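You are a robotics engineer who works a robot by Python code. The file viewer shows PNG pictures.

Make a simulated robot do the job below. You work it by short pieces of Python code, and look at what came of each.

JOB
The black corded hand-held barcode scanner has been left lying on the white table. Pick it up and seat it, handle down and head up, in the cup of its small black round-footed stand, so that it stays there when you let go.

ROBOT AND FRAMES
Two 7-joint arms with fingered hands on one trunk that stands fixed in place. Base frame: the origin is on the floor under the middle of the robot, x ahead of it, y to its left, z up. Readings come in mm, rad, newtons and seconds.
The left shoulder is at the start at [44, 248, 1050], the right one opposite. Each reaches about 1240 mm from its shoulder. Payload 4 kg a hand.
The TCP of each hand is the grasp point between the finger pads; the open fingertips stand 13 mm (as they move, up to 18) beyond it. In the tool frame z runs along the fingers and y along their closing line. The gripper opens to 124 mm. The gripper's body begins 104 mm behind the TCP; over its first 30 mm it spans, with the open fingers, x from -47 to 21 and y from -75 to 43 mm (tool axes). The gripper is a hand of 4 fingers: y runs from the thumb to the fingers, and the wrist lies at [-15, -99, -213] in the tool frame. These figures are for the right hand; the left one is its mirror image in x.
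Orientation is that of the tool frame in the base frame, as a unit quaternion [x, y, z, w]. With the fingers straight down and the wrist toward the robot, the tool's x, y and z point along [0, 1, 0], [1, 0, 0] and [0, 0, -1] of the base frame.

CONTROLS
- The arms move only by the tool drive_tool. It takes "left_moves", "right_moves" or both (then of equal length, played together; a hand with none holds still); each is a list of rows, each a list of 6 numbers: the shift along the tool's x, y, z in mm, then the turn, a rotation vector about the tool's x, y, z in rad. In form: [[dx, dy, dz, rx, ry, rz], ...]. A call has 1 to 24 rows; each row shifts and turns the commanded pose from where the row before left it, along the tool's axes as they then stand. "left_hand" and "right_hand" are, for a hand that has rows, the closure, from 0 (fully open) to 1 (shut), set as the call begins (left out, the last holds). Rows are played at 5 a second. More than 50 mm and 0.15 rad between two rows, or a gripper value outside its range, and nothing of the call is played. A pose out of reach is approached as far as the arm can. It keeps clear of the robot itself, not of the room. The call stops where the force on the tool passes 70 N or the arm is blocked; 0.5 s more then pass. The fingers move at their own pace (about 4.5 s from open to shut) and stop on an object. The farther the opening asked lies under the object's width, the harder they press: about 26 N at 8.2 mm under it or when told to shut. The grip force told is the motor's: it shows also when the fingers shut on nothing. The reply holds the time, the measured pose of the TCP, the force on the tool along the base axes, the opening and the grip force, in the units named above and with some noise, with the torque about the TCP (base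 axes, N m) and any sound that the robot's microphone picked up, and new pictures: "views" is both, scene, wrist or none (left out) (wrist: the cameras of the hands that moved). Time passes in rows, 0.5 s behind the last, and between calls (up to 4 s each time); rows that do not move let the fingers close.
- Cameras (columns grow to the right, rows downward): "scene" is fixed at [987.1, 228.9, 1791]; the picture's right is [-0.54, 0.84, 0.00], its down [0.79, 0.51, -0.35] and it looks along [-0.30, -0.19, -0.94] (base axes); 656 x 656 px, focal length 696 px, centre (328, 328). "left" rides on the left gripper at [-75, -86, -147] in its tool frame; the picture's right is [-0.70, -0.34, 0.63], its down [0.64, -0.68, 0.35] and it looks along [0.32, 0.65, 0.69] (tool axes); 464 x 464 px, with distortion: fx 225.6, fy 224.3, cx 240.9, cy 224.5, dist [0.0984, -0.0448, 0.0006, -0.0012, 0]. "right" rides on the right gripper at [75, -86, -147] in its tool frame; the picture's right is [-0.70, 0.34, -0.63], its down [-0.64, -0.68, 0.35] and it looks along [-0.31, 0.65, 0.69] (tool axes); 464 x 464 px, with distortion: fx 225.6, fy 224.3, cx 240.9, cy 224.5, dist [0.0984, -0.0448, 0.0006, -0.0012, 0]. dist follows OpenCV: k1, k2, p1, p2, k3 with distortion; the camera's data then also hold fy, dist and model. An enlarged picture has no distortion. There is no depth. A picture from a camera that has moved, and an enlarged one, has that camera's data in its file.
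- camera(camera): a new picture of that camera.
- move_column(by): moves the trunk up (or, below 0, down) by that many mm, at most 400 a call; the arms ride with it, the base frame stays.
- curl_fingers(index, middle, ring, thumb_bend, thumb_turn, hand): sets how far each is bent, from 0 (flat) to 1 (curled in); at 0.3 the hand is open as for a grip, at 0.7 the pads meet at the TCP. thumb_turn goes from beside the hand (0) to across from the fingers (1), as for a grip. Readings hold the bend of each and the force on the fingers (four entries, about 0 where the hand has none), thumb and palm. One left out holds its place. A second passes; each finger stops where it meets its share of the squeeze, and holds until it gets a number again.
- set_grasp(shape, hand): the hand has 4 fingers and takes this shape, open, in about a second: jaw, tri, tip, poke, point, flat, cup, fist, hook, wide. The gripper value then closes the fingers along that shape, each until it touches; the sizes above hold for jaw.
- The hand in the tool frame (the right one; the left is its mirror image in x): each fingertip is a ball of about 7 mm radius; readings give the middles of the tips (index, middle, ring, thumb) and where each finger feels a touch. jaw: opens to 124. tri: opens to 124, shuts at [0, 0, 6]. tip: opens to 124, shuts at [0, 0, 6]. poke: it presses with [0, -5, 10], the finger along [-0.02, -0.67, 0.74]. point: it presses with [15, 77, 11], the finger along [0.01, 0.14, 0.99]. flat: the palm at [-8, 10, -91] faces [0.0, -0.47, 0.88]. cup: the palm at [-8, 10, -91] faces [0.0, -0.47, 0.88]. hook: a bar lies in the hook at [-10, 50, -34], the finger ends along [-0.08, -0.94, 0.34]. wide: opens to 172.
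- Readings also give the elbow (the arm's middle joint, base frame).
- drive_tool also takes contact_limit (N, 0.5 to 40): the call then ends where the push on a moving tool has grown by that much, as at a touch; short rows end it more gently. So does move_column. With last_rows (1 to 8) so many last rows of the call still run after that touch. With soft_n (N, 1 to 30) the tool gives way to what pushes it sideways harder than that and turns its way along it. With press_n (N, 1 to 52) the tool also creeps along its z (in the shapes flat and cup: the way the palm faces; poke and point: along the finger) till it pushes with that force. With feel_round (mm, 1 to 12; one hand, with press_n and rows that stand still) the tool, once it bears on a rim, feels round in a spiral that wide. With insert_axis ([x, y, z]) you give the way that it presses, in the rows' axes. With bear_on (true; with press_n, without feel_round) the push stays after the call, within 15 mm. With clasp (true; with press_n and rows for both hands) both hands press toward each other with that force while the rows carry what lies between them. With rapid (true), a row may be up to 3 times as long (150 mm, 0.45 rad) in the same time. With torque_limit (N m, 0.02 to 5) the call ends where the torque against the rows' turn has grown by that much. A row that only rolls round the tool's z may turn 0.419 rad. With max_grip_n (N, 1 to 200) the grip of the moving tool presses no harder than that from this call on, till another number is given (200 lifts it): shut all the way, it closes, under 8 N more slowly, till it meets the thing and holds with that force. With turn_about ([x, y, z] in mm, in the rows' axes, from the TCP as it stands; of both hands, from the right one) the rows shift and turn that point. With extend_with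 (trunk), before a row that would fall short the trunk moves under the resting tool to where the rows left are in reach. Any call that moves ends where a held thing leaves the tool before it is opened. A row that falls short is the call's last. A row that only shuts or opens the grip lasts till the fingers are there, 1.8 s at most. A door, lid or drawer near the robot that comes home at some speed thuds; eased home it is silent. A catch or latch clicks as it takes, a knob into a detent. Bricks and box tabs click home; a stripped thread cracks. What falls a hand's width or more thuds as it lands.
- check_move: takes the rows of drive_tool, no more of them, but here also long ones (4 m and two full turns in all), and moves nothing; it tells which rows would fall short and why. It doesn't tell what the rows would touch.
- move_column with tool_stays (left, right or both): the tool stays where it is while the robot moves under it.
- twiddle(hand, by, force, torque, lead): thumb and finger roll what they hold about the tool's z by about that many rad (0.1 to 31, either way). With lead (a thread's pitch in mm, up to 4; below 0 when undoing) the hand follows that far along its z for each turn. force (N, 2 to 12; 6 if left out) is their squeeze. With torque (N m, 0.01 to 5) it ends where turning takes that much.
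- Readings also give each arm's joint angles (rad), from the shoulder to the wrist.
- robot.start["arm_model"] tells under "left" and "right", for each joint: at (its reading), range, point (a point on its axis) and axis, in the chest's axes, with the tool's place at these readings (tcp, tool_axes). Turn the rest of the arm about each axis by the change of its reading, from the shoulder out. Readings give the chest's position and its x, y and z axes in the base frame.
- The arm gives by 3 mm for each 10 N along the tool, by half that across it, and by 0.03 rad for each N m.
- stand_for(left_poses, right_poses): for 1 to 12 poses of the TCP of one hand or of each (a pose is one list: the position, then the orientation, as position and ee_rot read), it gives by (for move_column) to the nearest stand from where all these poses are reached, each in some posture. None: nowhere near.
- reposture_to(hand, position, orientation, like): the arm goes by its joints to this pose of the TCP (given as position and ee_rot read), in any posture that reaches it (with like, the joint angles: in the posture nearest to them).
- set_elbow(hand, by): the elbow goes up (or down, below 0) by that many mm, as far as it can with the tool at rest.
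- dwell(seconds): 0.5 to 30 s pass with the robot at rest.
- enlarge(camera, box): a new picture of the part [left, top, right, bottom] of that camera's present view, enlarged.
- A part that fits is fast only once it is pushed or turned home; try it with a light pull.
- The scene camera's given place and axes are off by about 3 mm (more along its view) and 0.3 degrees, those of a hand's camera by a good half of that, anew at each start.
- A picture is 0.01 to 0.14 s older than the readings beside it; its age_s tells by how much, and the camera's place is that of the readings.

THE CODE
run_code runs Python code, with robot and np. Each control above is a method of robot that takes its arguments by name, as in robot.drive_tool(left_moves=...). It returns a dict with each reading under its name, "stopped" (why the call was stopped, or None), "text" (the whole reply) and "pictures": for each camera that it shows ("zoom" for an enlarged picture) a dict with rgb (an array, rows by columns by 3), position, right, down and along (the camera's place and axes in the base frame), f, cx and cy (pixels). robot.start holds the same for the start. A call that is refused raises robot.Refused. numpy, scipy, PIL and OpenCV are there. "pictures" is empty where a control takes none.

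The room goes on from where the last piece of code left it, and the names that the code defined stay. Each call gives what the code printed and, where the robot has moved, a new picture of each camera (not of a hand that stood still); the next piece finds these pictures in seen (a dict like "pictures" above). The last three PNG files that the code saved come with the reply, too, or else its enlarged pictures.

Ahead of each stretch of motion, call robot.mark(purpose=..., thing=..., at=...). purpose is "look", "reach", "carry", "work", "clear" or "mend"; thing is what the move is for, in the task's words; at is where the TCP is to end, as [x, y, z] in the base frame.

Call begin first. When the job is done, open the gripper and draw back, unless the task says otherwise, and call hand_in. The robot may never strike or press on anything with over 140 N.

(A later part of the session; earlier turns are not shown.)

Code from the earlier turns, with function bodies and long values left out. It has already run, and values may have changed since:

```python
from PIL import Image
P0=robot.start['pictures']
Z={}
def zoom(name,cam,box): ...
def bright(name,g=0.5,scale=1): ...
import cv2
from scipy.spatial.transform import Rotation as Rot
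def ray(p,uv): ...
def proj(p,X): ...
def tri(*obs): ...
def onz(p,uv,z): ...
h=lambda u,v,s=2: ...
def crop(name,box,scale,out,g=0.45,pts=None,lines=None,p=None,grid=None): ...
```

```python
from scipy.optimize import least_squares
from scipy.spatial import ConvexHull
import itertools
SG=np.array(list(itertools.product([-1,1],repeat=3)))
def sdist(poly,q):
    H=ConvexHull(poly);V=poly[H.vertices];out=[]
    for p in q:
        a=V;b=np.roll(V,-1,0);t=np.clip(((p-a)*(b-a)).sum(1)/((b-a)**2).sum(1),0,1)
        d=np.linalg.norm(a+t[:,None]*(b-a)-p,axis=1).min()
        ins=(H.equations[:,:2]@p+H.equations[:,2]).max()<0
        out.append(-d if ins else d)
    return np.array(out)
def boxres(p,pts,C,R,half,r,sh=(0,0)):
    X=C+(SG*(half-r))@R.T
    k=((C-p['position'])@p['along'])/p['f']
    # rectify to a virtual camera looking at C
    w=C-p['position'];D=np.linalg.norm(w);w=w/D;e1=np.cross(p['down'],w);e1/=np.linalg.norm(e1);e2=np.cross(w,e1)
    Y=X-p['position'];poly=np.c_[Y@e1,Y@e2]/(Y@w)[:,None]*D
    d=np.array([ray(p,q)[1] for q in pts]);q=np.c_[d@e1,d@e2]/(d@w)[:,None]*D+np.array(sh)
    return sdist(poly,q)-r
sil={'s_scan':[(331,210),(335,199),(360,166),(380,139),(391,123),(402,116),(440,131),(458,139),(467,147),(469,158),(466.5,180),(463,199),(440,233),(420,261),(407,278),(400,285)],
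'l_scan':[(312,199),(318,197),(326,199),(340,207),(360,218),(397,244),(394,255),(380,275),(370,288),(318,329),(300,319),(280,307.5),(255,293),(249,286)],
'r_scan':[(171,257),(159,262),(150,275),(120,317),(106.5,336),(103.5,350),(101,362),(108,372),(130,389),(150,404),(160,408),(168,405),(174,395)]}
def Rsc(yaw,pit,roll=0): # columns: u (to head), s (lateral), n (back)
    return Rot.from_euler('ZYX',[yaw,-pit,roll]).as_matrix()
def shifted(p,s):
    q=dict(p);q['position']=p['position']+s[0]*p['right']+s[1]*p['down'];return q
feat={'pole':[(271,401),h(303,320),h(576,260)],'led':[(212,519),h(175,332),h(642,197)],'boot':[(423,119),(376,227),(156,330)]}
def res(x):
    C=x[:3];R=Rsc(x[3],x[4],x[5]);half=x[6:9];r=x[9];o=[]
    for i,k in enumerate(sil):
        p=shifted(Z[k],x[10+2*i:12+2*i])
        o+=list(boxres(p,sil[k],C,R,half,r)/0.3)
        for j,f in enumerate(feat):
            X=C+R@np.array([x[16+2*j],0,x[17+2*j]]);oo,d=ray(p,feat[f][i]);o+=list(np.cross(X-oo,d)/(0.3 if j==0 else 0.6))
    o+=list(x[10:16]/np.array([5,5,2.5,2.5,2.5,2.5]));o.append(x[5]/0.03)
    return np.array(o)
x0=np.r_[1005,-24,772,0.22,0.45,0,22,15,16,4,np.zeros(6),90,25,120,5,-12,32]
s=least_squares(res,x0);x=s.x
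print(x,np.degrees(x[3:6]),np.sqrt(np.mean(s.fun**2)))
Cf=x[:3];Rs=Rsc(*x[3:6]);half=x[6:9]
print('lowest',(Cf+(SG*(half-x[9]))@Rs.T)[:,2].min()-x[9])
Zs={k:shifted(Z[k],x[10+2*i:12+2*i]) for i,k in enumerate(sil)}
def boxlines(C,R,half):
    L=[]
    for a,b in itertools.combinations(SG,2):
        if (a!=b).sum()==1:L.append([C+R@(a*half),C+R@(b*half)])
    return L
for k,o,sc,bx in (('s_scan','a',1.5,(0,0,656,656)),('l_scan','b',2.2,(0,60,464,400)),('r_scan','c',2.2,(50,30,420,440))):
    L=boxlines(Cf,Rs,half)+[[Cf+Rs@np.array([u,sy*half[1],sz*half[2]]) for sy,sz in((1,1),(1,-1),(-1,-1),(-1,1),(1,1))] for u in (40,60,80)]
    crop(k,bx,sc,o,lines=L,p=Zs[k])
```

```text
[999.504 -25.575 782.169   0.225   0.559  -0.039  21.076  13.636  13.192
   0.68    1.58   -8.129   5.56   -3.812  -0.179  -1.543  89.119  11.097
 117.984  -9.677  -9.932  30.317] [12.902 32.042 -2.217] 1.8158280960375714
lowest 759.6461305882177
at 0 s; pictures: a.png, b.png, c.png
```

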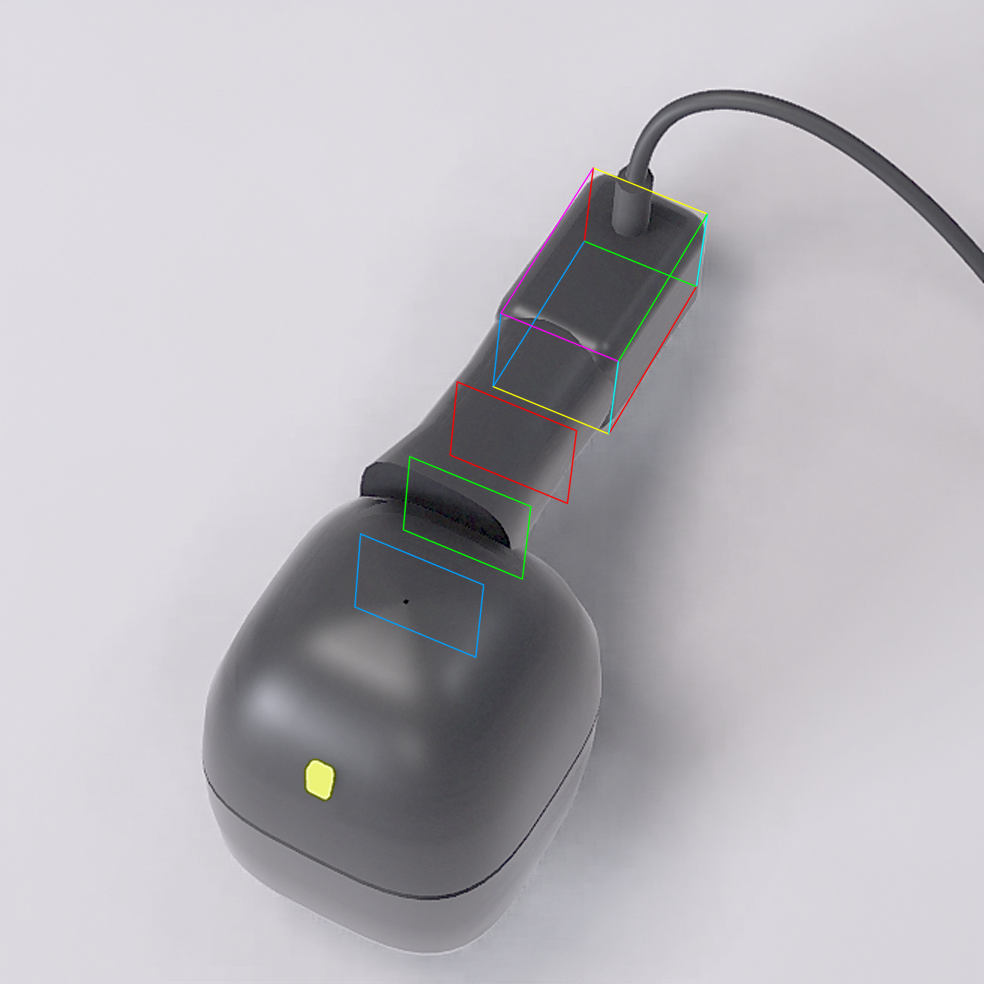

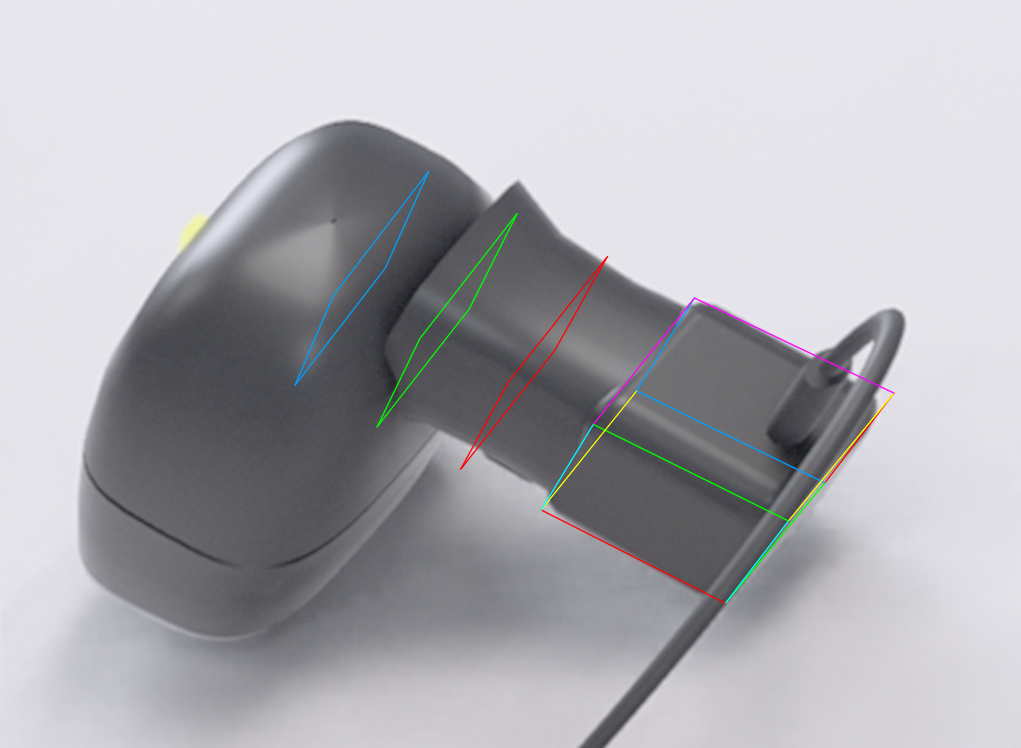

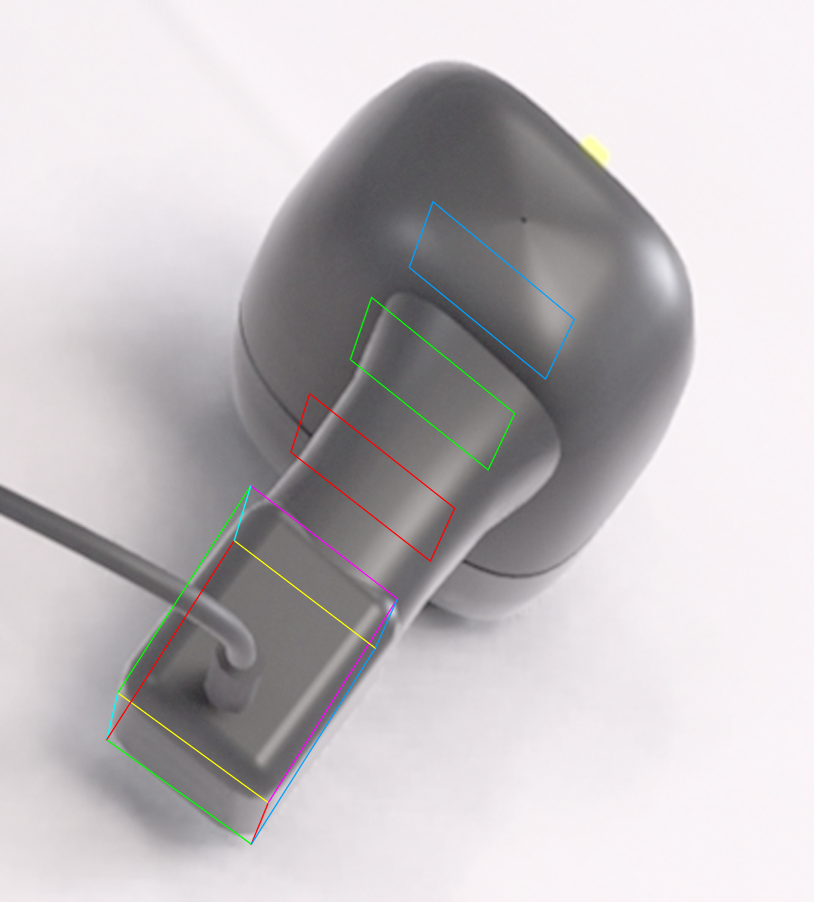

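```python
face={'s_scan':[((-1,-1),(402,124)),((-1,1),(455,148)),((1,1),(397,228)),((1,-1),(343,203))],
'l_scan':[((1,-1),(318,202)),((1,1),(284,240))],
'r_scan':[((1,1),(177,266)),((1,-1),(220,303)),((-1,-1),(165,372)),((-1,1),(122,338))]}
def res(x):
    C=x[:3];R=Rsc(x[3],x[4],x[5]);half=x[6:9];r=x[9];o=[]
    for i,k in enumerate(sil):
        p=shifted(Z[k],x[10+2*i:12+2*i])
        o+=list(boxres(p,sil[k],C,R,half,r)/0.4)
        for j,f in enumerate(feat):
            X=C+R@np.array([x[16+2*j],0,x[17+2*j]]);oo,d=ray(p,feat[f][i]);o+=list(np.cross(X-oo,d)/(0.3 if j==0 else 0.7))
        for sg,uv in face[k]:
            X=C+R@np.array([sg[0]*(half[0]-r),sg[1]*(half[1]-r),half[2]]);oo,d=ray(p,uv);o+=list(np.cross(X-oo,d)/0.8)
    o+=list(x[10:16]/np.array([3,3,1.5,1.5,1.5,1.5]));o.append(x[5]/0.1)
    return np.array(o)
s=least_squares(res,x0,loss='soft_l1');x=s.x
print(x,np.degrees(x[3:6]),np.sqrt(np.mean(s.fun**2)))
Cf=x[:3];Rs=Rsc(*x[3:6]);half=x[6:9]
print('lowest',(Cf+(SG*(half-x[9]))@Rs.T)[:,2].min()-x[9])
Zs={k:shifted(Z[k],x[10+2*i:12+2*i]) for i,k in enumerate(sil)}
for k in sil: print(k,boxres(Zs[k],sil[k],Cf,Rs,half,x[9]))
cupyaw=np.radians(-7.6);cup=np.array([690.3,263.7,858.])
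nF=np.array([np.cos(cupyaw),np.sin(cupyaw),0]);uF=np.array([0,0,1.]);RF=np.c_[uF,np.cross(nF,uF),nF]
CF=cup+[0,0,-41+21]
def grasp(g,al,sg):
    # tool frame in scanner frame; al: angle of approach from -n toward -u
    z=np.array([-np.sin(al),0,-np.cos(al)]);y=np.array([0,sg,0.]);return np.array(g,float),np.c_[np.cross(y,z),y,z]
def pose7(p,R): return [float(v) for v in np.r_[p,Rot.from_matrix(R).as_quat()]]
for hand,sg in (('right',-1),('left',1)):
  for nm,g in (('neck',(42,0,0)),('head',(88,0,-25))):
    for al in (10,30,50):
        gp,gR=grasp(g,np.radians(al),sg)
        a=pose7(Cf+Rs@gp,Rs@gR);b=pose7(CF+RF@gp,RF@gR)
        out=[robot.stand_for(**{hand+'_poses':q})['text'].replace('\n',' ')[:90] for q in ([a],[b],[a,b])]
        print(hand,nm,al,out)
```

```text
[1004.444  -24.879  778.115    0.22     0.579   -0.033   22.805   14.465
   15.078    5.448    0.175   -3.471    2.06    -0.273    0.142   -0.635
   89.396    9.217  117.941  -12.032  -10.212   30.636] [12.614 33.193 -1.87 ] 1.44835716909184
lowest 754.8635865683434
s_scan [ 0.96   1.213  0.229 -0.457 -0.508  0.212 -0.108 -0.302 -0.117  0.283
  0.522  0.702  0.105 -0.667 -1.298 -0.465]
l_scan [-0.271  0.276  0.628  0.374  0.13  -0.392  0.125  0.791  0.963  0.665
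  0.534  0.276 -0.087 -0.534]
r_scan [-0.958 -1.172 -1.    -0.187  0.164 -0.282  0.107 -0.224  0.046  0.171
  0.04  -0.316 -0.768]
right neck 10 ['by: -200.0', 'by: -200.0', 'by: -200.0']
right neck 30 ['by: None', 'by: -200.0', 'by: None']
right neck 50 ['by: None', 'by: -100.0', 'by: None']
right head 10 ['by: -200.0', 'by: -200.0', 'by: -200.0']
right head 30 ['by: None', 'by: -200.0', 'by: None']
right head 50 ['by: None', 'by: -100.0', 'by: None']
left neck 10 ['by: -200.0', 'by: -200.0', 'by: -200.0']
left neck 30 ['by: None', 'by: -200.0', 'by: None']
left neck 50 ['by: None', 'by: -100.0', 'by: None']
left head 10 ['by: None', 'by: -200.0', 'by: None']
left head 30 ['by: None', 'by: -100.0', 'by: None']
left head 50 ['by: None', 'by: 0.0', 'by: None']
at 0 s; pictures: scene
```

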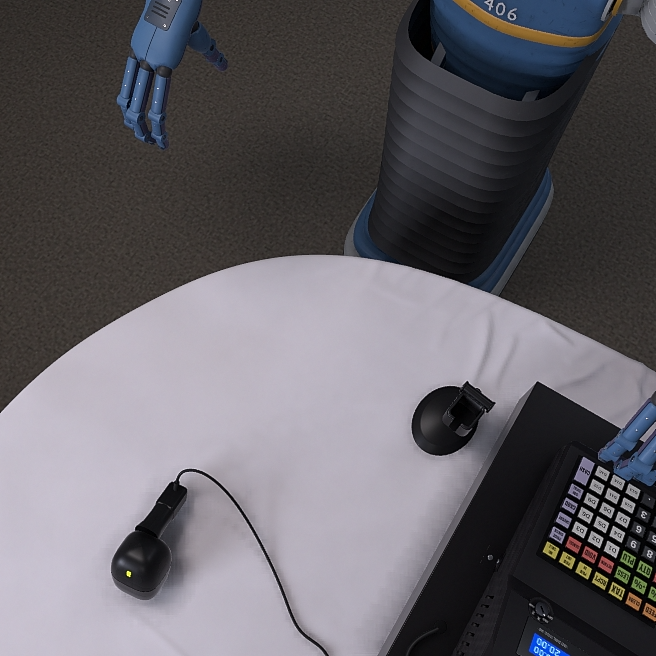

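```python
AM=robot.start['arm_model']
def fk(hand,q,chest,full=False):
    m=AM[hand];R=np.eye(3);t=np.zeros(3);pts=[];axs=[]
    for i in range(7):
        p=np.array(m['point'][i]);a=np.array(m['axis'][i]);a=a/np.linalg.norm(a)
        pts.append(R@p+t);axs.append(R@a)
        Ri=Rot.from_rotvec(a*(q[i]-m['at'][i])).as_matrix()
        t=t+R@(p-Ri@p);R=R@Ri
    cp,cR=chest
    P=cp+cR@(R@np.array(m['tcp'])+t);RR=cR@R@np.array(m['tool_axes']).T
    if full: return P,RR,np.array(pts)@cR.T+cp,np.array(axs)@cR.T
    return P,RR
def chest_of(r): return np.array(r['chest position']),np.array(r['chest axes']).T
ch0=chest_of(robot.start)
for hd in('left','right'):
    P,RR,pts,axs=fk(hd,robot.start[hd+'_joint angles'],ch0,True)
    print(P,RR,pts,(pts[5:]-P)@RR,axs[6]@RR,np.linalg.norm(pts[3]-pts[1]),np.linalg.norm(pts[5]-pts[3]),sep='\n')
import time
t0=time.time()
def byfor(p,R):
    return robot.stand_for(right_poses=[pose7(p,R)])['by']
for el in (-40,0,40):
    d=np.array([np.cos(np.radians(el)),0,np.sin(np.radians(el))])
    R=Rot.from_euler('y',-np.radians(el+53)).as_matrix()@np.array([[0,1,0],[1,0,0],[0,0,-1.]])
    print(el,[(L,byfor(np.array([44,-248,1050])+d*L,R)) for L in range(1200,1520,20)])
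print(time.time()-t0)
```

```text
[ 656.731  404.216 1105.982]
[[ 0.     1.     0.003]
 [ 1.    -0.     0.001]
 [ 0.001  0.003 -1.   ]]
[[  44.034  162.298 1050.187]
 [  43.952  247.598 1050.243]
 [ 128.519  373.783 1014.509]
 [ 349.707  659.5    957.179]
 [ 435.042  598.386 1075.168]
 [ 557.066  418.911 1318.97 ]
 [ 590.296  418.93  1275.082]]
[[  14.994  -99.065 -213.242]
 [  14.952  -65.958 -169.262]]
[ 0.    -0.602 -0.799]
521.3545928232749
481.42911131297285
[ 581.904 -235.572 1069.032]
[[-0.     1.     0.004]
 [ 1.     0.     0.   ]
 [ 0.     0.004 -1.   ]]
[[  43.999 -163.203 1050.218]
 [  43.982 -248.503 1050.179]
 [ 145.286 -363.689 1022.039]
 [ 405.397 -617.44   979.562]
 [ 452.629 -507.798 1082.876]
 [ 481.92  -250.622 1281.804]
 [ 515.236 -250.63  1237.981]]
[[ -14.991  -99.079 -213.196]
 [ -15.013  -65.951 -169.232]]
[-0.     0.602  0.799]
521.2697229776942
481.4159950678489
-40 [(1200, -200.0), (1220, -200.0), (1240, -200.0), (1260, -200.0), (1280, -200.0), (1300, -200.0), (1320, -200.0), (1340, -200.0), (1360, -200.0), (1380, None), (1400, None), (1420, None), (1440, None), (1460, None), (1480, None), (1500, None)]
0 [(1200, -200.0), (1220, None), (1240, None), (1260, None), (1280, None), (1300, None), (1320, None), (1340, None), (1360, None), (1380, None), (1400, None), (1420, None), (1440, None), (1460, None), (1480, None), (1500, None)]
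40 [(1200, 200.0), (1220, 200.0), (1240, 200.0), (1260, 200.0), (1280, 200.0), (1300, None), (1320, None), (1340, None), (1360, None), (1380, None), (1400, None), (1420, None), (1440, None), (1460, None), (1480, None), (1500, None)]
6.991262435913086
at 0 s; pictures: scene
```

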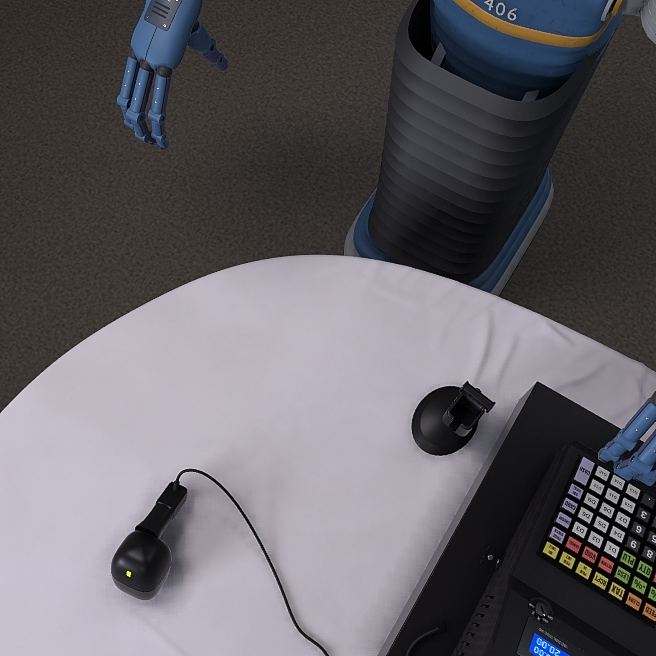

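```python
def cur(r,hand='right'): return np.array(r[hand+'_position'],float),Rot.from_quat(r[hand+'_ee_rot']).as_matrix()
def rows_for(start,poses):
    p,R=start;out=[]
    for p2,R2 in poses:
        out.append([float(v) for v in np.r_[R.T@(p2-p),Rot.from_matrix(R.T@R2).as_rotvec()]]);p,R=p2,R2
    return out
S0=cur(robot.start)
R=Rot.from_euler('y',-np.radians(53)).as_matrix()@np.array([[0,1,0],[1,0,0],[0,0,-1.]])
for L in (1140,1160,1180,1200,1220,1240,1280,1320):
    p=np.array([44+L,-248,1000.])
    w=p+R@np.array([-15,-99,-213])
    print(L,np.linalg.norm(w-[44,-248,1050]),byfor(p,R),robot.check_move(right_moves=rows_for(S0,[(p,R)]))['text'])
```

```text
1140 910.4349484895018 -200.0 every row is in reach
right fingertips at the last pose, as now bent (base frame): [[1228.0, -240.0, 1056.0], [1228.0, -257.0, 1056.0], [1224.0, -274.0, 1060.0], [1142.0, -247.0, 948.0]]
1160 930.4322830780309 -200.0 every row is in reach
right fingertips at the last pose, as now bent (base frame): [[1248.0, -240.0, 1056.0], [1248.0, -257.0, 1056.0], [1244.0, -274.0, 1060.0], [1162.0, -247.0, 948.0]]
1180 950.4297298361998 -200.0 every row is in reach
right fingertips at the last pose, as now bent (base frame): [[1268.0, -240.0, 1056.0], [1268.0, -257.0, 1056.0], [1264.0, -274.0, 1060.0], [1182.0, -247.0, 948.0]]
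1200 970.427281829621 -200.0 every row is in reach
right fingertips at the last pose, as now bent (base frame): [[1288.0, -240.0, 1056.0], [1288.0, -257.0, 1056.0], [1284.0, -274.0, 1060.0], [1202.0, -247.0, 948.0]]
1220 990.4249326839172 None every row is in reach
right fingertips at the last pose, as now bent (base frame): [[1308.0, -240.0, 1056.0], [1308.0, -257.0, 1056.0], [1304.0, -274.0, 1060.0], [1222.0, -247.0, 948.0]]
1240 1010.4226765293112 None right hand would fall short: row 1 (row 1: the arm is stretched; short by 4.0 mm and 0.0 rad; the last pose is in reach with the trunk moved by -50.0 mm; with extend_with the robot looks for a place from which the rows are in reach)
right fingertips at the last pose, as now bent (base frame): [[1328.0, -240.0, 1056.0], [1328.0, -257.0, 1056.0], [1324.0, -274.0, 1060.0], [1242.0, -247.0, 948.0]]
1280 1050.4184219491235 None right hand would fall short: row 1 (row 1: the arm is stretched; short by 49.0 mm and 0.052 rad; no clear posture reaches the last pose from here; with extend_with the robot looks for a place from which the rows are in reach)
right fingertips at the last pose, as now bent (base frame): [[1368.0, -240.0, 1056.0], [1368.0, -257.0, 1056.0], [1364.0, -274.0, 1060.0], [1282.0, -247.0, 948.0]]
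1320 1090.4144794964511 None right hand would fall short: row 1 (row 1: the arm is stretched; short by 93.0 mm and 0.105 rad; no clear posture reaches the last pose from here; with extend_with the robot looks for a place from which the rows are in reach)
right fingertips at the last pose, as now bent (base frame): [[1408.0, -240.0, 1056.0], [1408.0, -257.0, 1056.0], [1404.0, -274.0, 1060.0], [1322.0, -247.0, 948.0]]
at 0 s; pictures: scene
```

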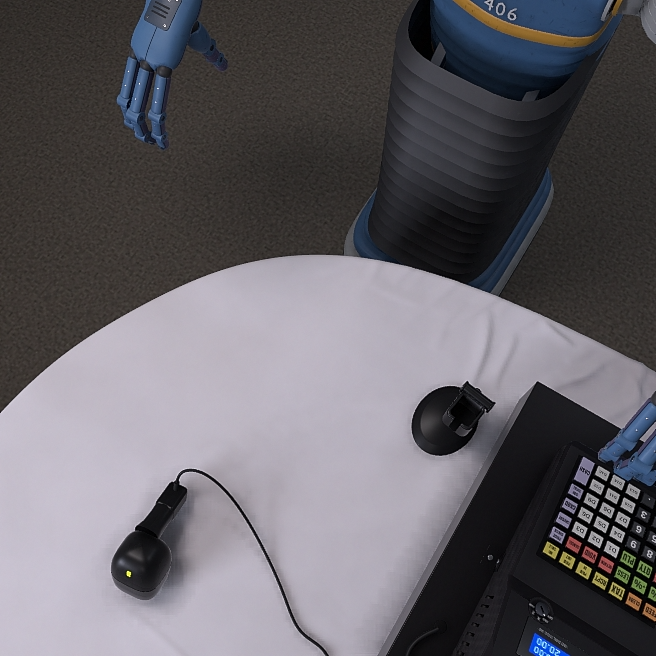

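```python
from scipy.spatial.transform import Slerp
from math import comb
def bez(P,t):
    n=len(P)-1;return sum(comb(n,i)*t**i*(1-t)**(n-i)*np.array(P[i],float) for i in range(n+1))
def ease(n,a=0.25):
    t=np.linspace(0,1,2001);v=np.minimum(1,np.minimum(t,1-t)/a);v=np.sin(v*np.pi/2);s=np.cumsum(v);s=(s-s[0])/(s[-1]-s[0])
    return np.interp(np.arange(1,n+1)/n,t,s)
def arcparam(P,s):
    t=np.linspace(0,1,400);X=np.array([bez(P,a) for a in t]);L=np.r_[0,np.cumsum(np.linalg.norm(np.diff(X,axis=0),axis=1))]
    return np.interp(s,L/L[-1],t)
def slerp(R0,R1,s): return R0@Rot.from_rotvec(Rot.from_matrix(R0.T@R1).as_rotvec()*s).as_matrix()
def path(P,R0,R1,n):
    s=ease(n);return [(bez(P,t),slerp(R0,R1,a)) for t,a in zip(arcparam(P,s),s)]
def stats(rows):
    r=np.array(rows);return np.linalg.norm(r[:,:3],axis=1).max(),np.linalg.norm(r[:,3:],axis=1).max()
def ik(hand,p,R,q0,chest):
    rg=np.array(AM[hand]['range']);q0=np.clip(q0,rg[:,0]+1e-3,rg[:,1]-1e-3)
    def f(q):
        P,RR=fk(hand,q,chest);return np.r_[P-p,300*Rot.from_matrix(RR@R.T).as_rotvec(),3*(q-q0)]
    s=least_squares(f,q0,bounds=(rg[:,0],rg[:,1]));return s.x,np.linalg.norm(s.fun[:6])
Rs0=Rsc(np.radians(12.6),np.radians(33));Cf0=np.array([1005.5,-24.6,776.])
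for al in (15,20):
    gp,gR=grasp((41,0,2),np.radians(al),-1)
    G=(Cf0+Rs0@gp,Rs0@gR);PRE=(G[0]-80*G[1][:,2],G[1]);F=(CF+RF@gp,RF@gR)
    def carryR(s): return Rsc(np.radians(12.6)+s*(np.pi+cupyaw-np.radians(12.6)),np.radians(33+57*s))@gR
    way=path([S0[0],PRE[0]+[-60,-20,110],PRE[0]],S0[1],PRE[1],5)+[G,(G[0]+[-5,0,60],G[1])]
    Pc=[G[0]+[-5,0,60],G[0]+[-20,0,160],F[0]+[100,-100,100],F[0]+[0,0,65]]
    way+=[(bez(Pc,s),carryR(s)) for s in np.linspace(0,1,11)[1:]]+[F,(F[0]-90*F[1][:,2],F[1])]
    print(al,robot.check_move(right_moves=rows_for(S0,way))['text'])
    q=np.array(robot.start['right_joint angles'])
    for p,R in way:
        q,e=ik('right',p,R,q,ch0);pts=fk('right',q,ch0,True)[2]
        print(p.round(),q.round(2),round(e,1),pts[3].round(),pts[5].round())
print('drawer corner',tri((P0['scene'],(538,381)),(P0['left'],(441,325))))
print('key',tri((P0['scene'],(490,558)),(P0['left'],(298,216))))
```

```text
15 right hand would fall short: row 19 (row 19: the arm is stretched; short by 5.0 mm and 0.0 rad; the last pose is in reach with the trunk moved by -50.0 mm; with extend_with the robot looks for a place from which the rows are in reach)
right fingertips at the last pose, as now bent (base frame): [[780.0, 322.0, 913.0], [784.0, 322.0, 896.0], [793.0, 321.0, 881.0], [767.0, 185.0, 906.0]]
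[ 649. -204. 1050.] [ 1.5   0.75 -0.79  2.15  1.02 -2.01  1.19] 0.0 [ 437. -584.  980.] [ 543. -207. 1260.]
[ 759. -146. 1020.] [ 1.54  0.59 -0.96  1.91  0.79 -2.01  1.44] 0.0 [ 488. -514.  985.] [ 644. -127. 1225.]
[867. -91. 982.] [ 1.55  0.4  -1.05  1.6   0.6  -2.    1.66] 0.0 [ 530. -422.  979.] [ 752.  -47. 1183.]
[969. -42. 926.] [ 1.56  0.19 -1.09  1.2   0.46 -1.94  1.9 ] 0.0 [ 556. -314.  975.] [ 862.   26. 1124.]
[1014.  -23.  876.] [ 1.55  0.07 -1.1   0.95  0.41 -1.87  2.03] 0.0 [ 559. -252.  970.] [ 914.   56. 1074.]
[1038.  -17.  800.] [ 1.51  0.02 -1.13  0.81  0.38 -1.74  2.05] 0.0 [ 554. -224.  946.] [938.  62. 998.]
[1033.  -17.  860.] [ 1.56  0.03 -1.11  0.85  0.4  -1.81  2.02] 0.0 [ 559. -229.  974.] [ 933.   62. 1058.]
[1023.  -12.  888.] [ 1.52  0.16 -1.1   1.11  0.43 -1.68  1.9 ] 0.0 [ 554. -298.  956.] [ 888.   27. 1077.]
[1001.    2.  911.] [ 1.49  0.26 -1.06  1.3   0.49 -1.52  1.78] 0.0 [ 543. -351.  940.] [ 848.  -10. 1089.]
[972.  24. 929.] [ 1.44  0.33 -1.01  1.43  0.6  -1.34  1.62] 0.0 [ 530. -388.  923.] [ 819.  -44. 1095.]
[935.  53. 943.] [ 1.4   0.37 -0.96  1.5   0.79 -1.17  1.42] 0.0 [ 518. -409.  905.] [ 804.  -71. 1094.]
[895.  86. 953.] [ 1.35  0.37 -0.9   1.51  1.03 -1.06  1.16] 0.0 [ 512. -409.  885.] [ 803.  -84. 1089.]
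[851. 121. 958.] [ 1.3   0.32 -0.82  1.48  1.31 -1.05  0.86] 0.0 [ 511. -385.  862.] [ 813.  -78. 1077.]
[807. 159. 960.] [ 1.27  0.22 -0.76  1.4   1.55 -1.14  0.6 ] 0.0 [ 513. -340.  842.] [ 832.  -53. 1061.]
[765. 196. 958.] [ 1.26  0.11 -0.72  1.28  1.75 -1.3   0.4 ] 0.0 [ 517. -282.  834.] [ 854.   -6. 1040.]
[726. 231. 953.] [ 1.27 -0.01 -0.71  1.12  1.9  -1.49  0.26] 0.0 [ 520. -217.  839.] [ 874.   59. 1014.]
[692. 263. 944.] [ 1.3  -0.15 -0.72  0.92  2.01 -1.71  0.15] 0.0 [ 518. -145.  859.] [887. 137. 985.]
[692. 263. 879.] [ 1.25 -0.15 -0.75  0.88  1.99 -1.71  0.06] 0.0 [ 507. -145.  834.] [887. 137. 920.]
[778. 252. 902.] [ 1.56 -0.33 -0.73  0.16  2.   -1.89 -0.28] 4.2 [525. -57. 993.] [969. 123. 944.]
20 every row is in reach
right fingertips at the last pose, as now bent (base frame): [[776.0, 322.0, 920.0], [782.0, 322.0, 904.0], [793.0, 321.0, 889.0], [765.0, 185.0, 913.0]]
[ 650. -203. 1050.] [ 1.51  0.75 -0.81  2.14  1.03 -2.01  1.19] 0.0 [ 437. -585.  986.] [ 546. -205. 1261.]
[ 761. -146. 1021.] [ 1.58  0.59 -1.01  1.89  0.83 -2.01  1.44] 0.0 [ 490. -514. 1001.] [ 652. -122. 1229.]
[871. -90. 984.] [ 1.6   0.39 -1.1   1.55  0.66 -2.01  1.66] 0.0 [ 534. -418. 1000.] [ 767.  -41. 1189.]
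[975. -40. 928.] [ 1.61  0.16 -1.15  1.11  0.54 -1.94  1.86] 0.0 [ 560. -300. 1000.] [ 882.   32. 1132.]
[1020.  -21.  878.] [ 1.61  0.02 -1.16  0.82  0.5  -1.87  1.98] 0.0 [ 562. -228.  999.] [ 938.   62. 1082.]
[1038.  -17.  800.] [ 1.56 -0.02 -1.18  0.7   0.47 -1.75  1.99] 0.0 [ 557. -202.  970.] [ 955.   66. 1004.]
[1033.  -17.  860.] [ 1.61 -0.01 -1.17  0.74  0.49 -1.81  1.97] 0.0 [ 561. -210.  997.] [ 950.   66. 1064.]
[1023.  -12.  888.] [ 1.57  0.14 -1.16  1.04  0.5  -1.71  1.86] 0.0 [ 559. -285.  980.] [ 903.   35. 1085.]
[1001.    2.  911.] [ 1.54  0.24 -1.12  1.25  0.55 -1.56  1.74] 0.0 [ 550. -342.  965.] [ 859.    2. 1098.]
[972.  24. 929.] [ 1.5   0.32 -1.07  1.39  0.65 -1.38  1.6 ] 0.0 [ 537. -382.  947.] [ 826.  -31. 1106.]
[935.  53. 943.] [ 1.45  0.36 -1.01  1.48  0.8  -1.22  1.41] 0.0 [ 526. -405.  928.] [ 807.  -57. 1107.]
[895.  86. 953.] [ 1.4   0.37 -0.95  1.51  1.02 -1.1   1.16] 0.0 [ 519. -408.  908.] [ 802.  -71. 1102.]
[851. 121. 958.] [ 1.35  0.33 -0.88  1.48  1.28 -1.07  0.87] 0.0 [ 518. -389.  884.] [ 810.  -68. 1092.]
[807. 159. 960.] [ 1.31  0.24 -0.81  1.41  1.53 -1.15  0.6 ] 0.0 [ 520. -347.  862.] [ 827.  -45. 1077.]
[765. 196. 958.] [ 1.29  0.13 -0.77  1.3   1.72 -1.29  0.39] 0.0 [ 523. -291.  850.] [ 848.   -1. 1057.]
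[726. 231. 953.] [ 1.3   0.   -0.75  1.14  1.88 -1.47  0.23] 0.0 [ 526. -226.  852.] [ 868.   61. 1032.]
[692. 263. 944.] [ 1.33 -0.14 -0.76  0.94  1.99 -1.69  0.11] 0.0 [ 524. -153.  869.] [ 883.  138. 1003.]
[692. 263. 879.] [ 1.27 -0.13 -0.78  0.91  1.97 -1.69  0.02] 0.0 [ 513. -154.  842.] [883. 138. 938.]
[776. 252. 910.] [ 1.53 -0.28 -0.76  0.31  1.98 -1.84 -0.25] 0.2 [531. -79. 976.] [966. 127. 969.]
drawer corner (array([595.699, 329.273, 848.974]), array([1.141, 1.141]))
key (array([843.86 , 381.601, 864.621]), array([1.181, 1.181]))
at 0 s; pictures: scene
```

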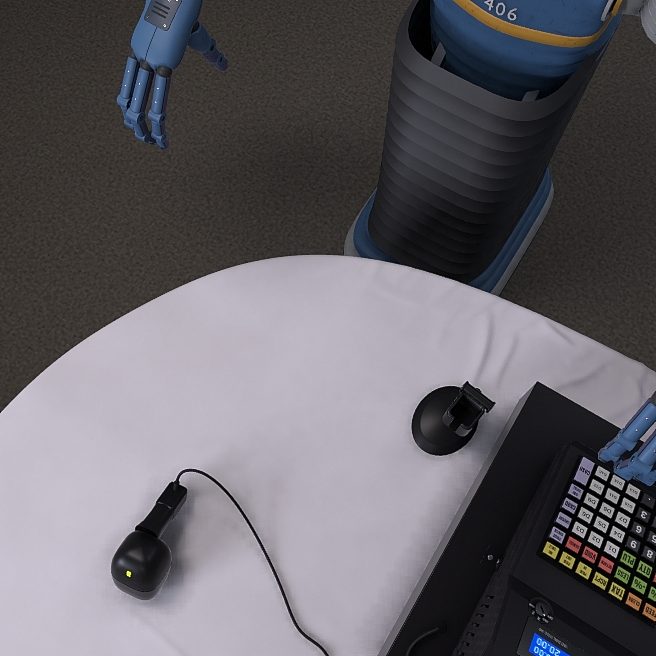

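```python
AL=np.radians(18)
gp,gR=grasp((41,0,2),AL,-1)
G=(Cf0+Rs0@gp,Rs0@gR);PRE=(G[0]-85*G[1][:,2],G[1])
way=path([S0[0],PRE[0]+[-70,-22,100],PRE[0]],S0[1],PRE[1],18)
rows=rows_for(S0,way);print(stats(rows))
c=robot.check_move(right_moves=rows)['text'];print(c)
def show(r):
    print('stopped',r['stopped'])
    print('\n'.join(l for l in r['text'].split('\n') if not l.startswith('left_')))
if c.startswith('every'):
    robot.mark(purpose='reach',thing='barcode scanner',at=[float(v) for v in G[0]])
    r=robot.drive_tool(right_moves=rows,right_hand=0.35);show(r);CMD=PRE;print(PRE[0],Rot.from_matrix(PRE[1]).as_quat())
```

```text
(np.float64(35.261362022294605), np.float64(0.09320880263625213))
every row is in reach
right fingertips at the last pose, as now bent (base frame): [[1039.0, -87.0, 883.0], [1023.0, -90.0, 878.0], [1006.0, -95.0, 879.0], [1000.0, 46.0, 885.0]]
stopped None
clock: 4.6
right_position: [1016.2, -21.0, 884.5]
right_ee_rot: [0.985, 0.108, 0.131, -0.015]
right_ft_force: [0.1, 0.3, 0.1]
right_moment: [-0.01, 0.0, 0.01]
right_grip_width: 80.0
right_gripper_force: 0.0
right_shape: jaw
right_bend: [0.44, 0.44, 0.44, 0.45, 0.99]
right_finger forces: [0.0, 0.1, 0.0, 0.1, 0.0, 0.1]
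right_fingertips: [[8.7, 46.6, 4.0], [-9.2, 47.4, 4.9], [-25.0, 47.8, 0.3], [-0.4, -47.7, 3.9]]
right_joint angles: [1.737, 0.106, -1.454, 0.927, 0.812, -1.805, 2.145]
right_elbow: [566.4, -265.9, 1052.4]
right joints allow a turn about the tool's z of: [0.698, -3.491]
trunk travel left (down, up): [-214.0, 264.0]
chest position: [12.1, 3.7, 1053.2]
chest axes: [[0.9849, -0.0005, -0.1731], [-0.0001, 1.0, -0.0032], [0.1731, 0.0032, 0.9849]]
[1016.525  -22.136  882.111] [ 0.985  0.109  0.13  -0.014]
at 5 s; pictures: scene, right
```

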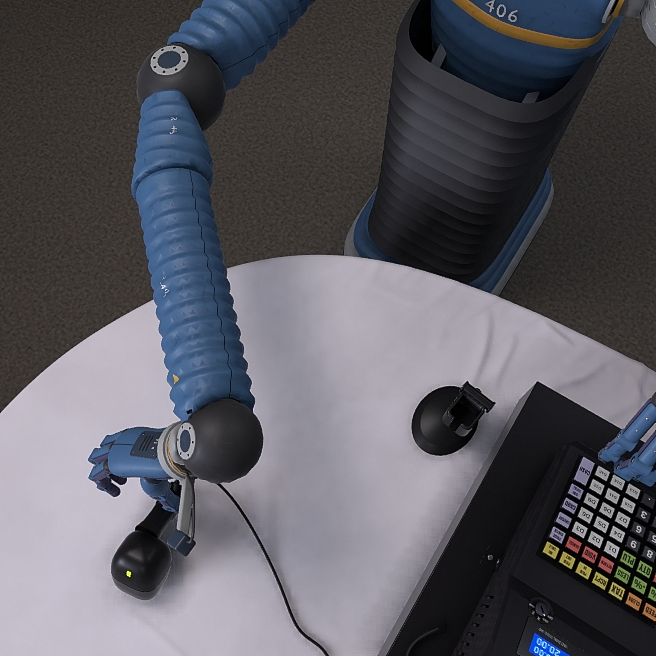

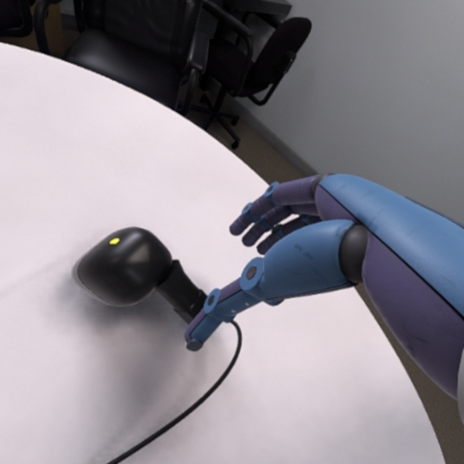

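```python
zoom('r_scan2','right',[62,190,252,380])
L=boxlines(Cf0,Rs0,half)+[[Cf0+Rs0@np.array([u,sy*half[1],sz*half[2]]) for sy,sz in((1,1),(1,-1),(-1,-1),(-1,1),(1,1))] for u in (40,60)]
crop('r_scan2',(0,0,464,464),2.2,'a',grid=20)
crop('r_scan2',(0,0,464,464),2.2,'b',lines=L)
zoom('r_scan3','right',[140,250,225,335])
crop('r_scan3',(0,0,464,464),2.2,'c',grid=20)
```

```text
r_scan2 (464, 464, 3) {'position': array([1030.2,   70.4, 1047.2]), 'right': array([-0.745, -0.511,  0.429]), 'down': array([-0.667,  0.55 , -0.503]), 'along': array([ 0.021, -0.661, -0.75 ]), 'f': 564.4, 'cx': 432.1, 'cy': 86.4, 'age_s': 0.021}
r_scan3 (464, 464, 3) {'position': array([1030.2,   70.4, 1047.2]), 'right': array([-0.745, -0.511,  0.429]), 'down': array([-0.667,  0.55 , -0.503]), 'along': array([ 0.021, -0.661, -0.75 ]), 'f': 1251.1, 'cx': 549.2, 'cy': -139.2, 'age_s': 0.021}
at 5 s; pictures: b.png, r_scan3.png, c.png
```

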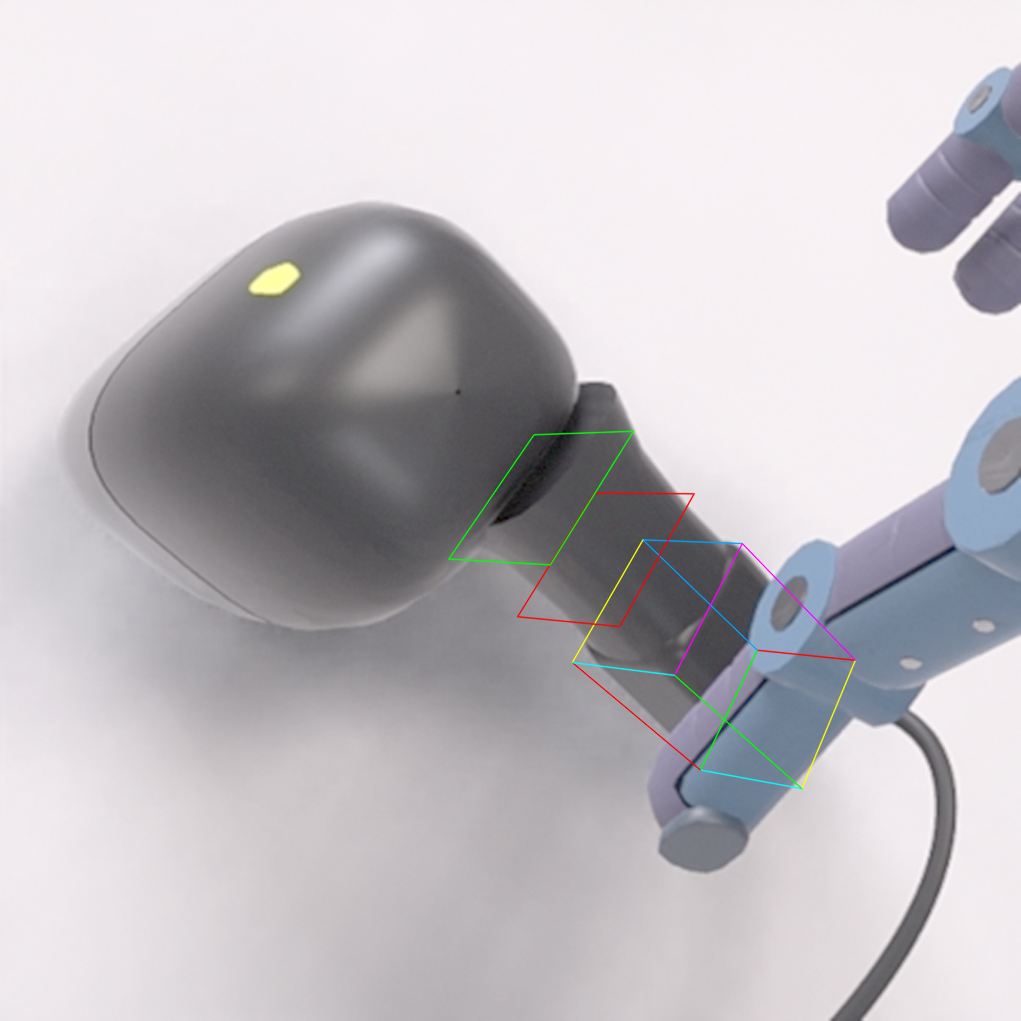

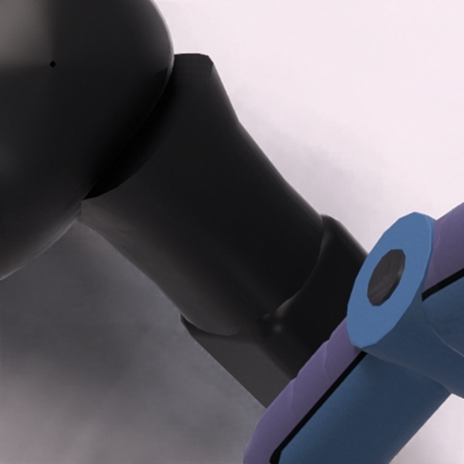

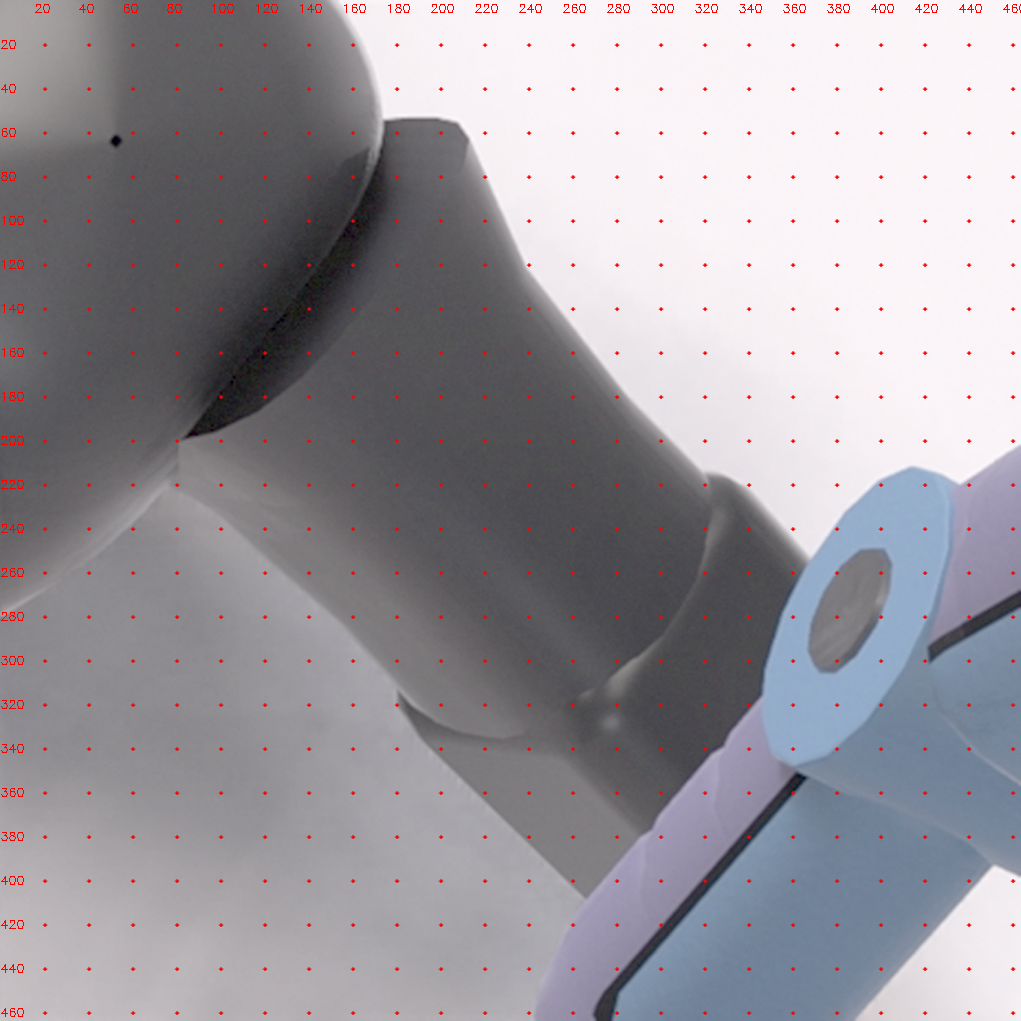

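```python
sil['r_scan3']=[(322,214.5),(335,219),(350,236),(366,255),(181,318),(190,335),(230,373),(265,406)]
face['r_scan3']=[]
o_,d_=ray(Z['r_scan2'],h(274,279,2.2));led3=tuple(proj(Z['r_scan3'],o_+200*d_)[0])
feat={'pole':[(271,401),h(303,320),h(576,260),(52.3,63.7)],'led':[(212,519),h(175,332),h(642,197),led3],'boot':[(423,119),(376,227),(156,330),None]}
def res(x):
    C=x[:3];R=Rsc(x[3],x[4],x[5]);half=x[6:9];r=x[9];o=[]
    for i,k in enumerate(sil):
        p=shifted(Z[k],x[16+2*i:18+2*i])
        o+=list(boxres(p,sil[k],C,R,half,r)/0.4)
        for j,f in enumerate(feat):
            if feat[f][i] is None: continue
            X=C+R@np.array([x[10+2*j],0,x[11+2*j]]);oo,d=ray(p,feat[f][i]);o+=list(np.cross(X-oo,d)/(0.3 if j==0 else 0.7))
        for sg,uv in face[k]:
            X=C+R@np.array([sg[0]*(half[0]-r),sg[1]*(half[1]-r),half[2]]);oo,d=ray(p,uv);o+=list(np.cross(X-oo,d)/0.8)
    o+=list(x[16:24]/np.array([4,4,2,2,2,2,0.7,0.7]));o.append(x[5]/0.1)
    return np.array(o)
x0=np.r_[1005,-24,776,0.22,0.57,0,22,15,16,4,90,10,118,-12,-12,32,np.zeros(8)]
s=least_squares(res,x0,loss='soft_l1');x=s.x
print(x,np.degrees(x[3:6]),np.sqrt(np.mean(s.fun**2)))
Cf=x[:3];Rs=Rsc(*x[3:6]);half=x[6:9];XS=x.copy()
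print('lowest',(Cf+(SG*(half-x[9]))@Rs.T)[:,2].min()-x[9])
Zs={k:shifted(Z[k],x[16+2*i:18+2*i]) for i,k in enumerate(sil)}
for k in sil: print(k,boxres(Zs[k],sil[k],Cf,Rs,half,x[9]))
def sect(u,a,b,n0,e=3.):
    t=np.linspace(0,2*np.pi,41);return [Cf+Rs@np.array([u,a*np.sign(np.cos(w))*abs(np.cos(w))**(2/e),n0+b*np.sign(np.sin(w))*abs(np.sin(w))**(2/e)]) for w in t]
L=[sect(22,14,15,0),sect(35,14,15.5,0),sect(48,15,17,0),sect(62,18,21,0)]+boxlines(Cf,Rs,half)
crop('r_scan3',(0,0,464,464),2.2,'a',lines=L,p=Zs['r_scan3'])
crop('s_scan',(200,80,500,400),3,'b',lines=L,p=Zs['s_scan'])
crop('l_scan',(140,120,430,360),3.4,'c',lines=L,p=Zs['l_scan'])
```

```text
[1007.703  -25.051  777.167    0.232    0.642   -0.041   23.76    14.733
   14.888    5.707   89.297    4.709  116.846  -18.34    -8.909   31.426
   -1.323   -1.025    0.344   -0.117    1.429   -0.702    0.231    0.16 ] [13.301 36.763 -2.343] 1.4171361478005666
lowest 753.0113561379669
s_scan [ 0.409  0.766 -0.063 -0.622 -0.504  0.419  0.05  -0.177 -0.141  0.06
  0.534  0.656  0.09  -0.573 -1.208 -0.862]
l_scan [-1.032 -0.181  0.421  0.385  0.446 -0.016 -0.289  0.426  0.694  0.136
  0.18   0.227  0.248 -0.753]
r_scan [-1.778 -1.521 -1.273 -0.209  0.256 -0.351  0.232 -0.201  0.109  0.3
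  0.024 -0.575 -1.162]
r_scan3 [ 0.513  0.542  0.233 -0.08   0.121 -0.089  0.09   0.211]
at 5 s; pictures: a.png, b.png, c.png
```

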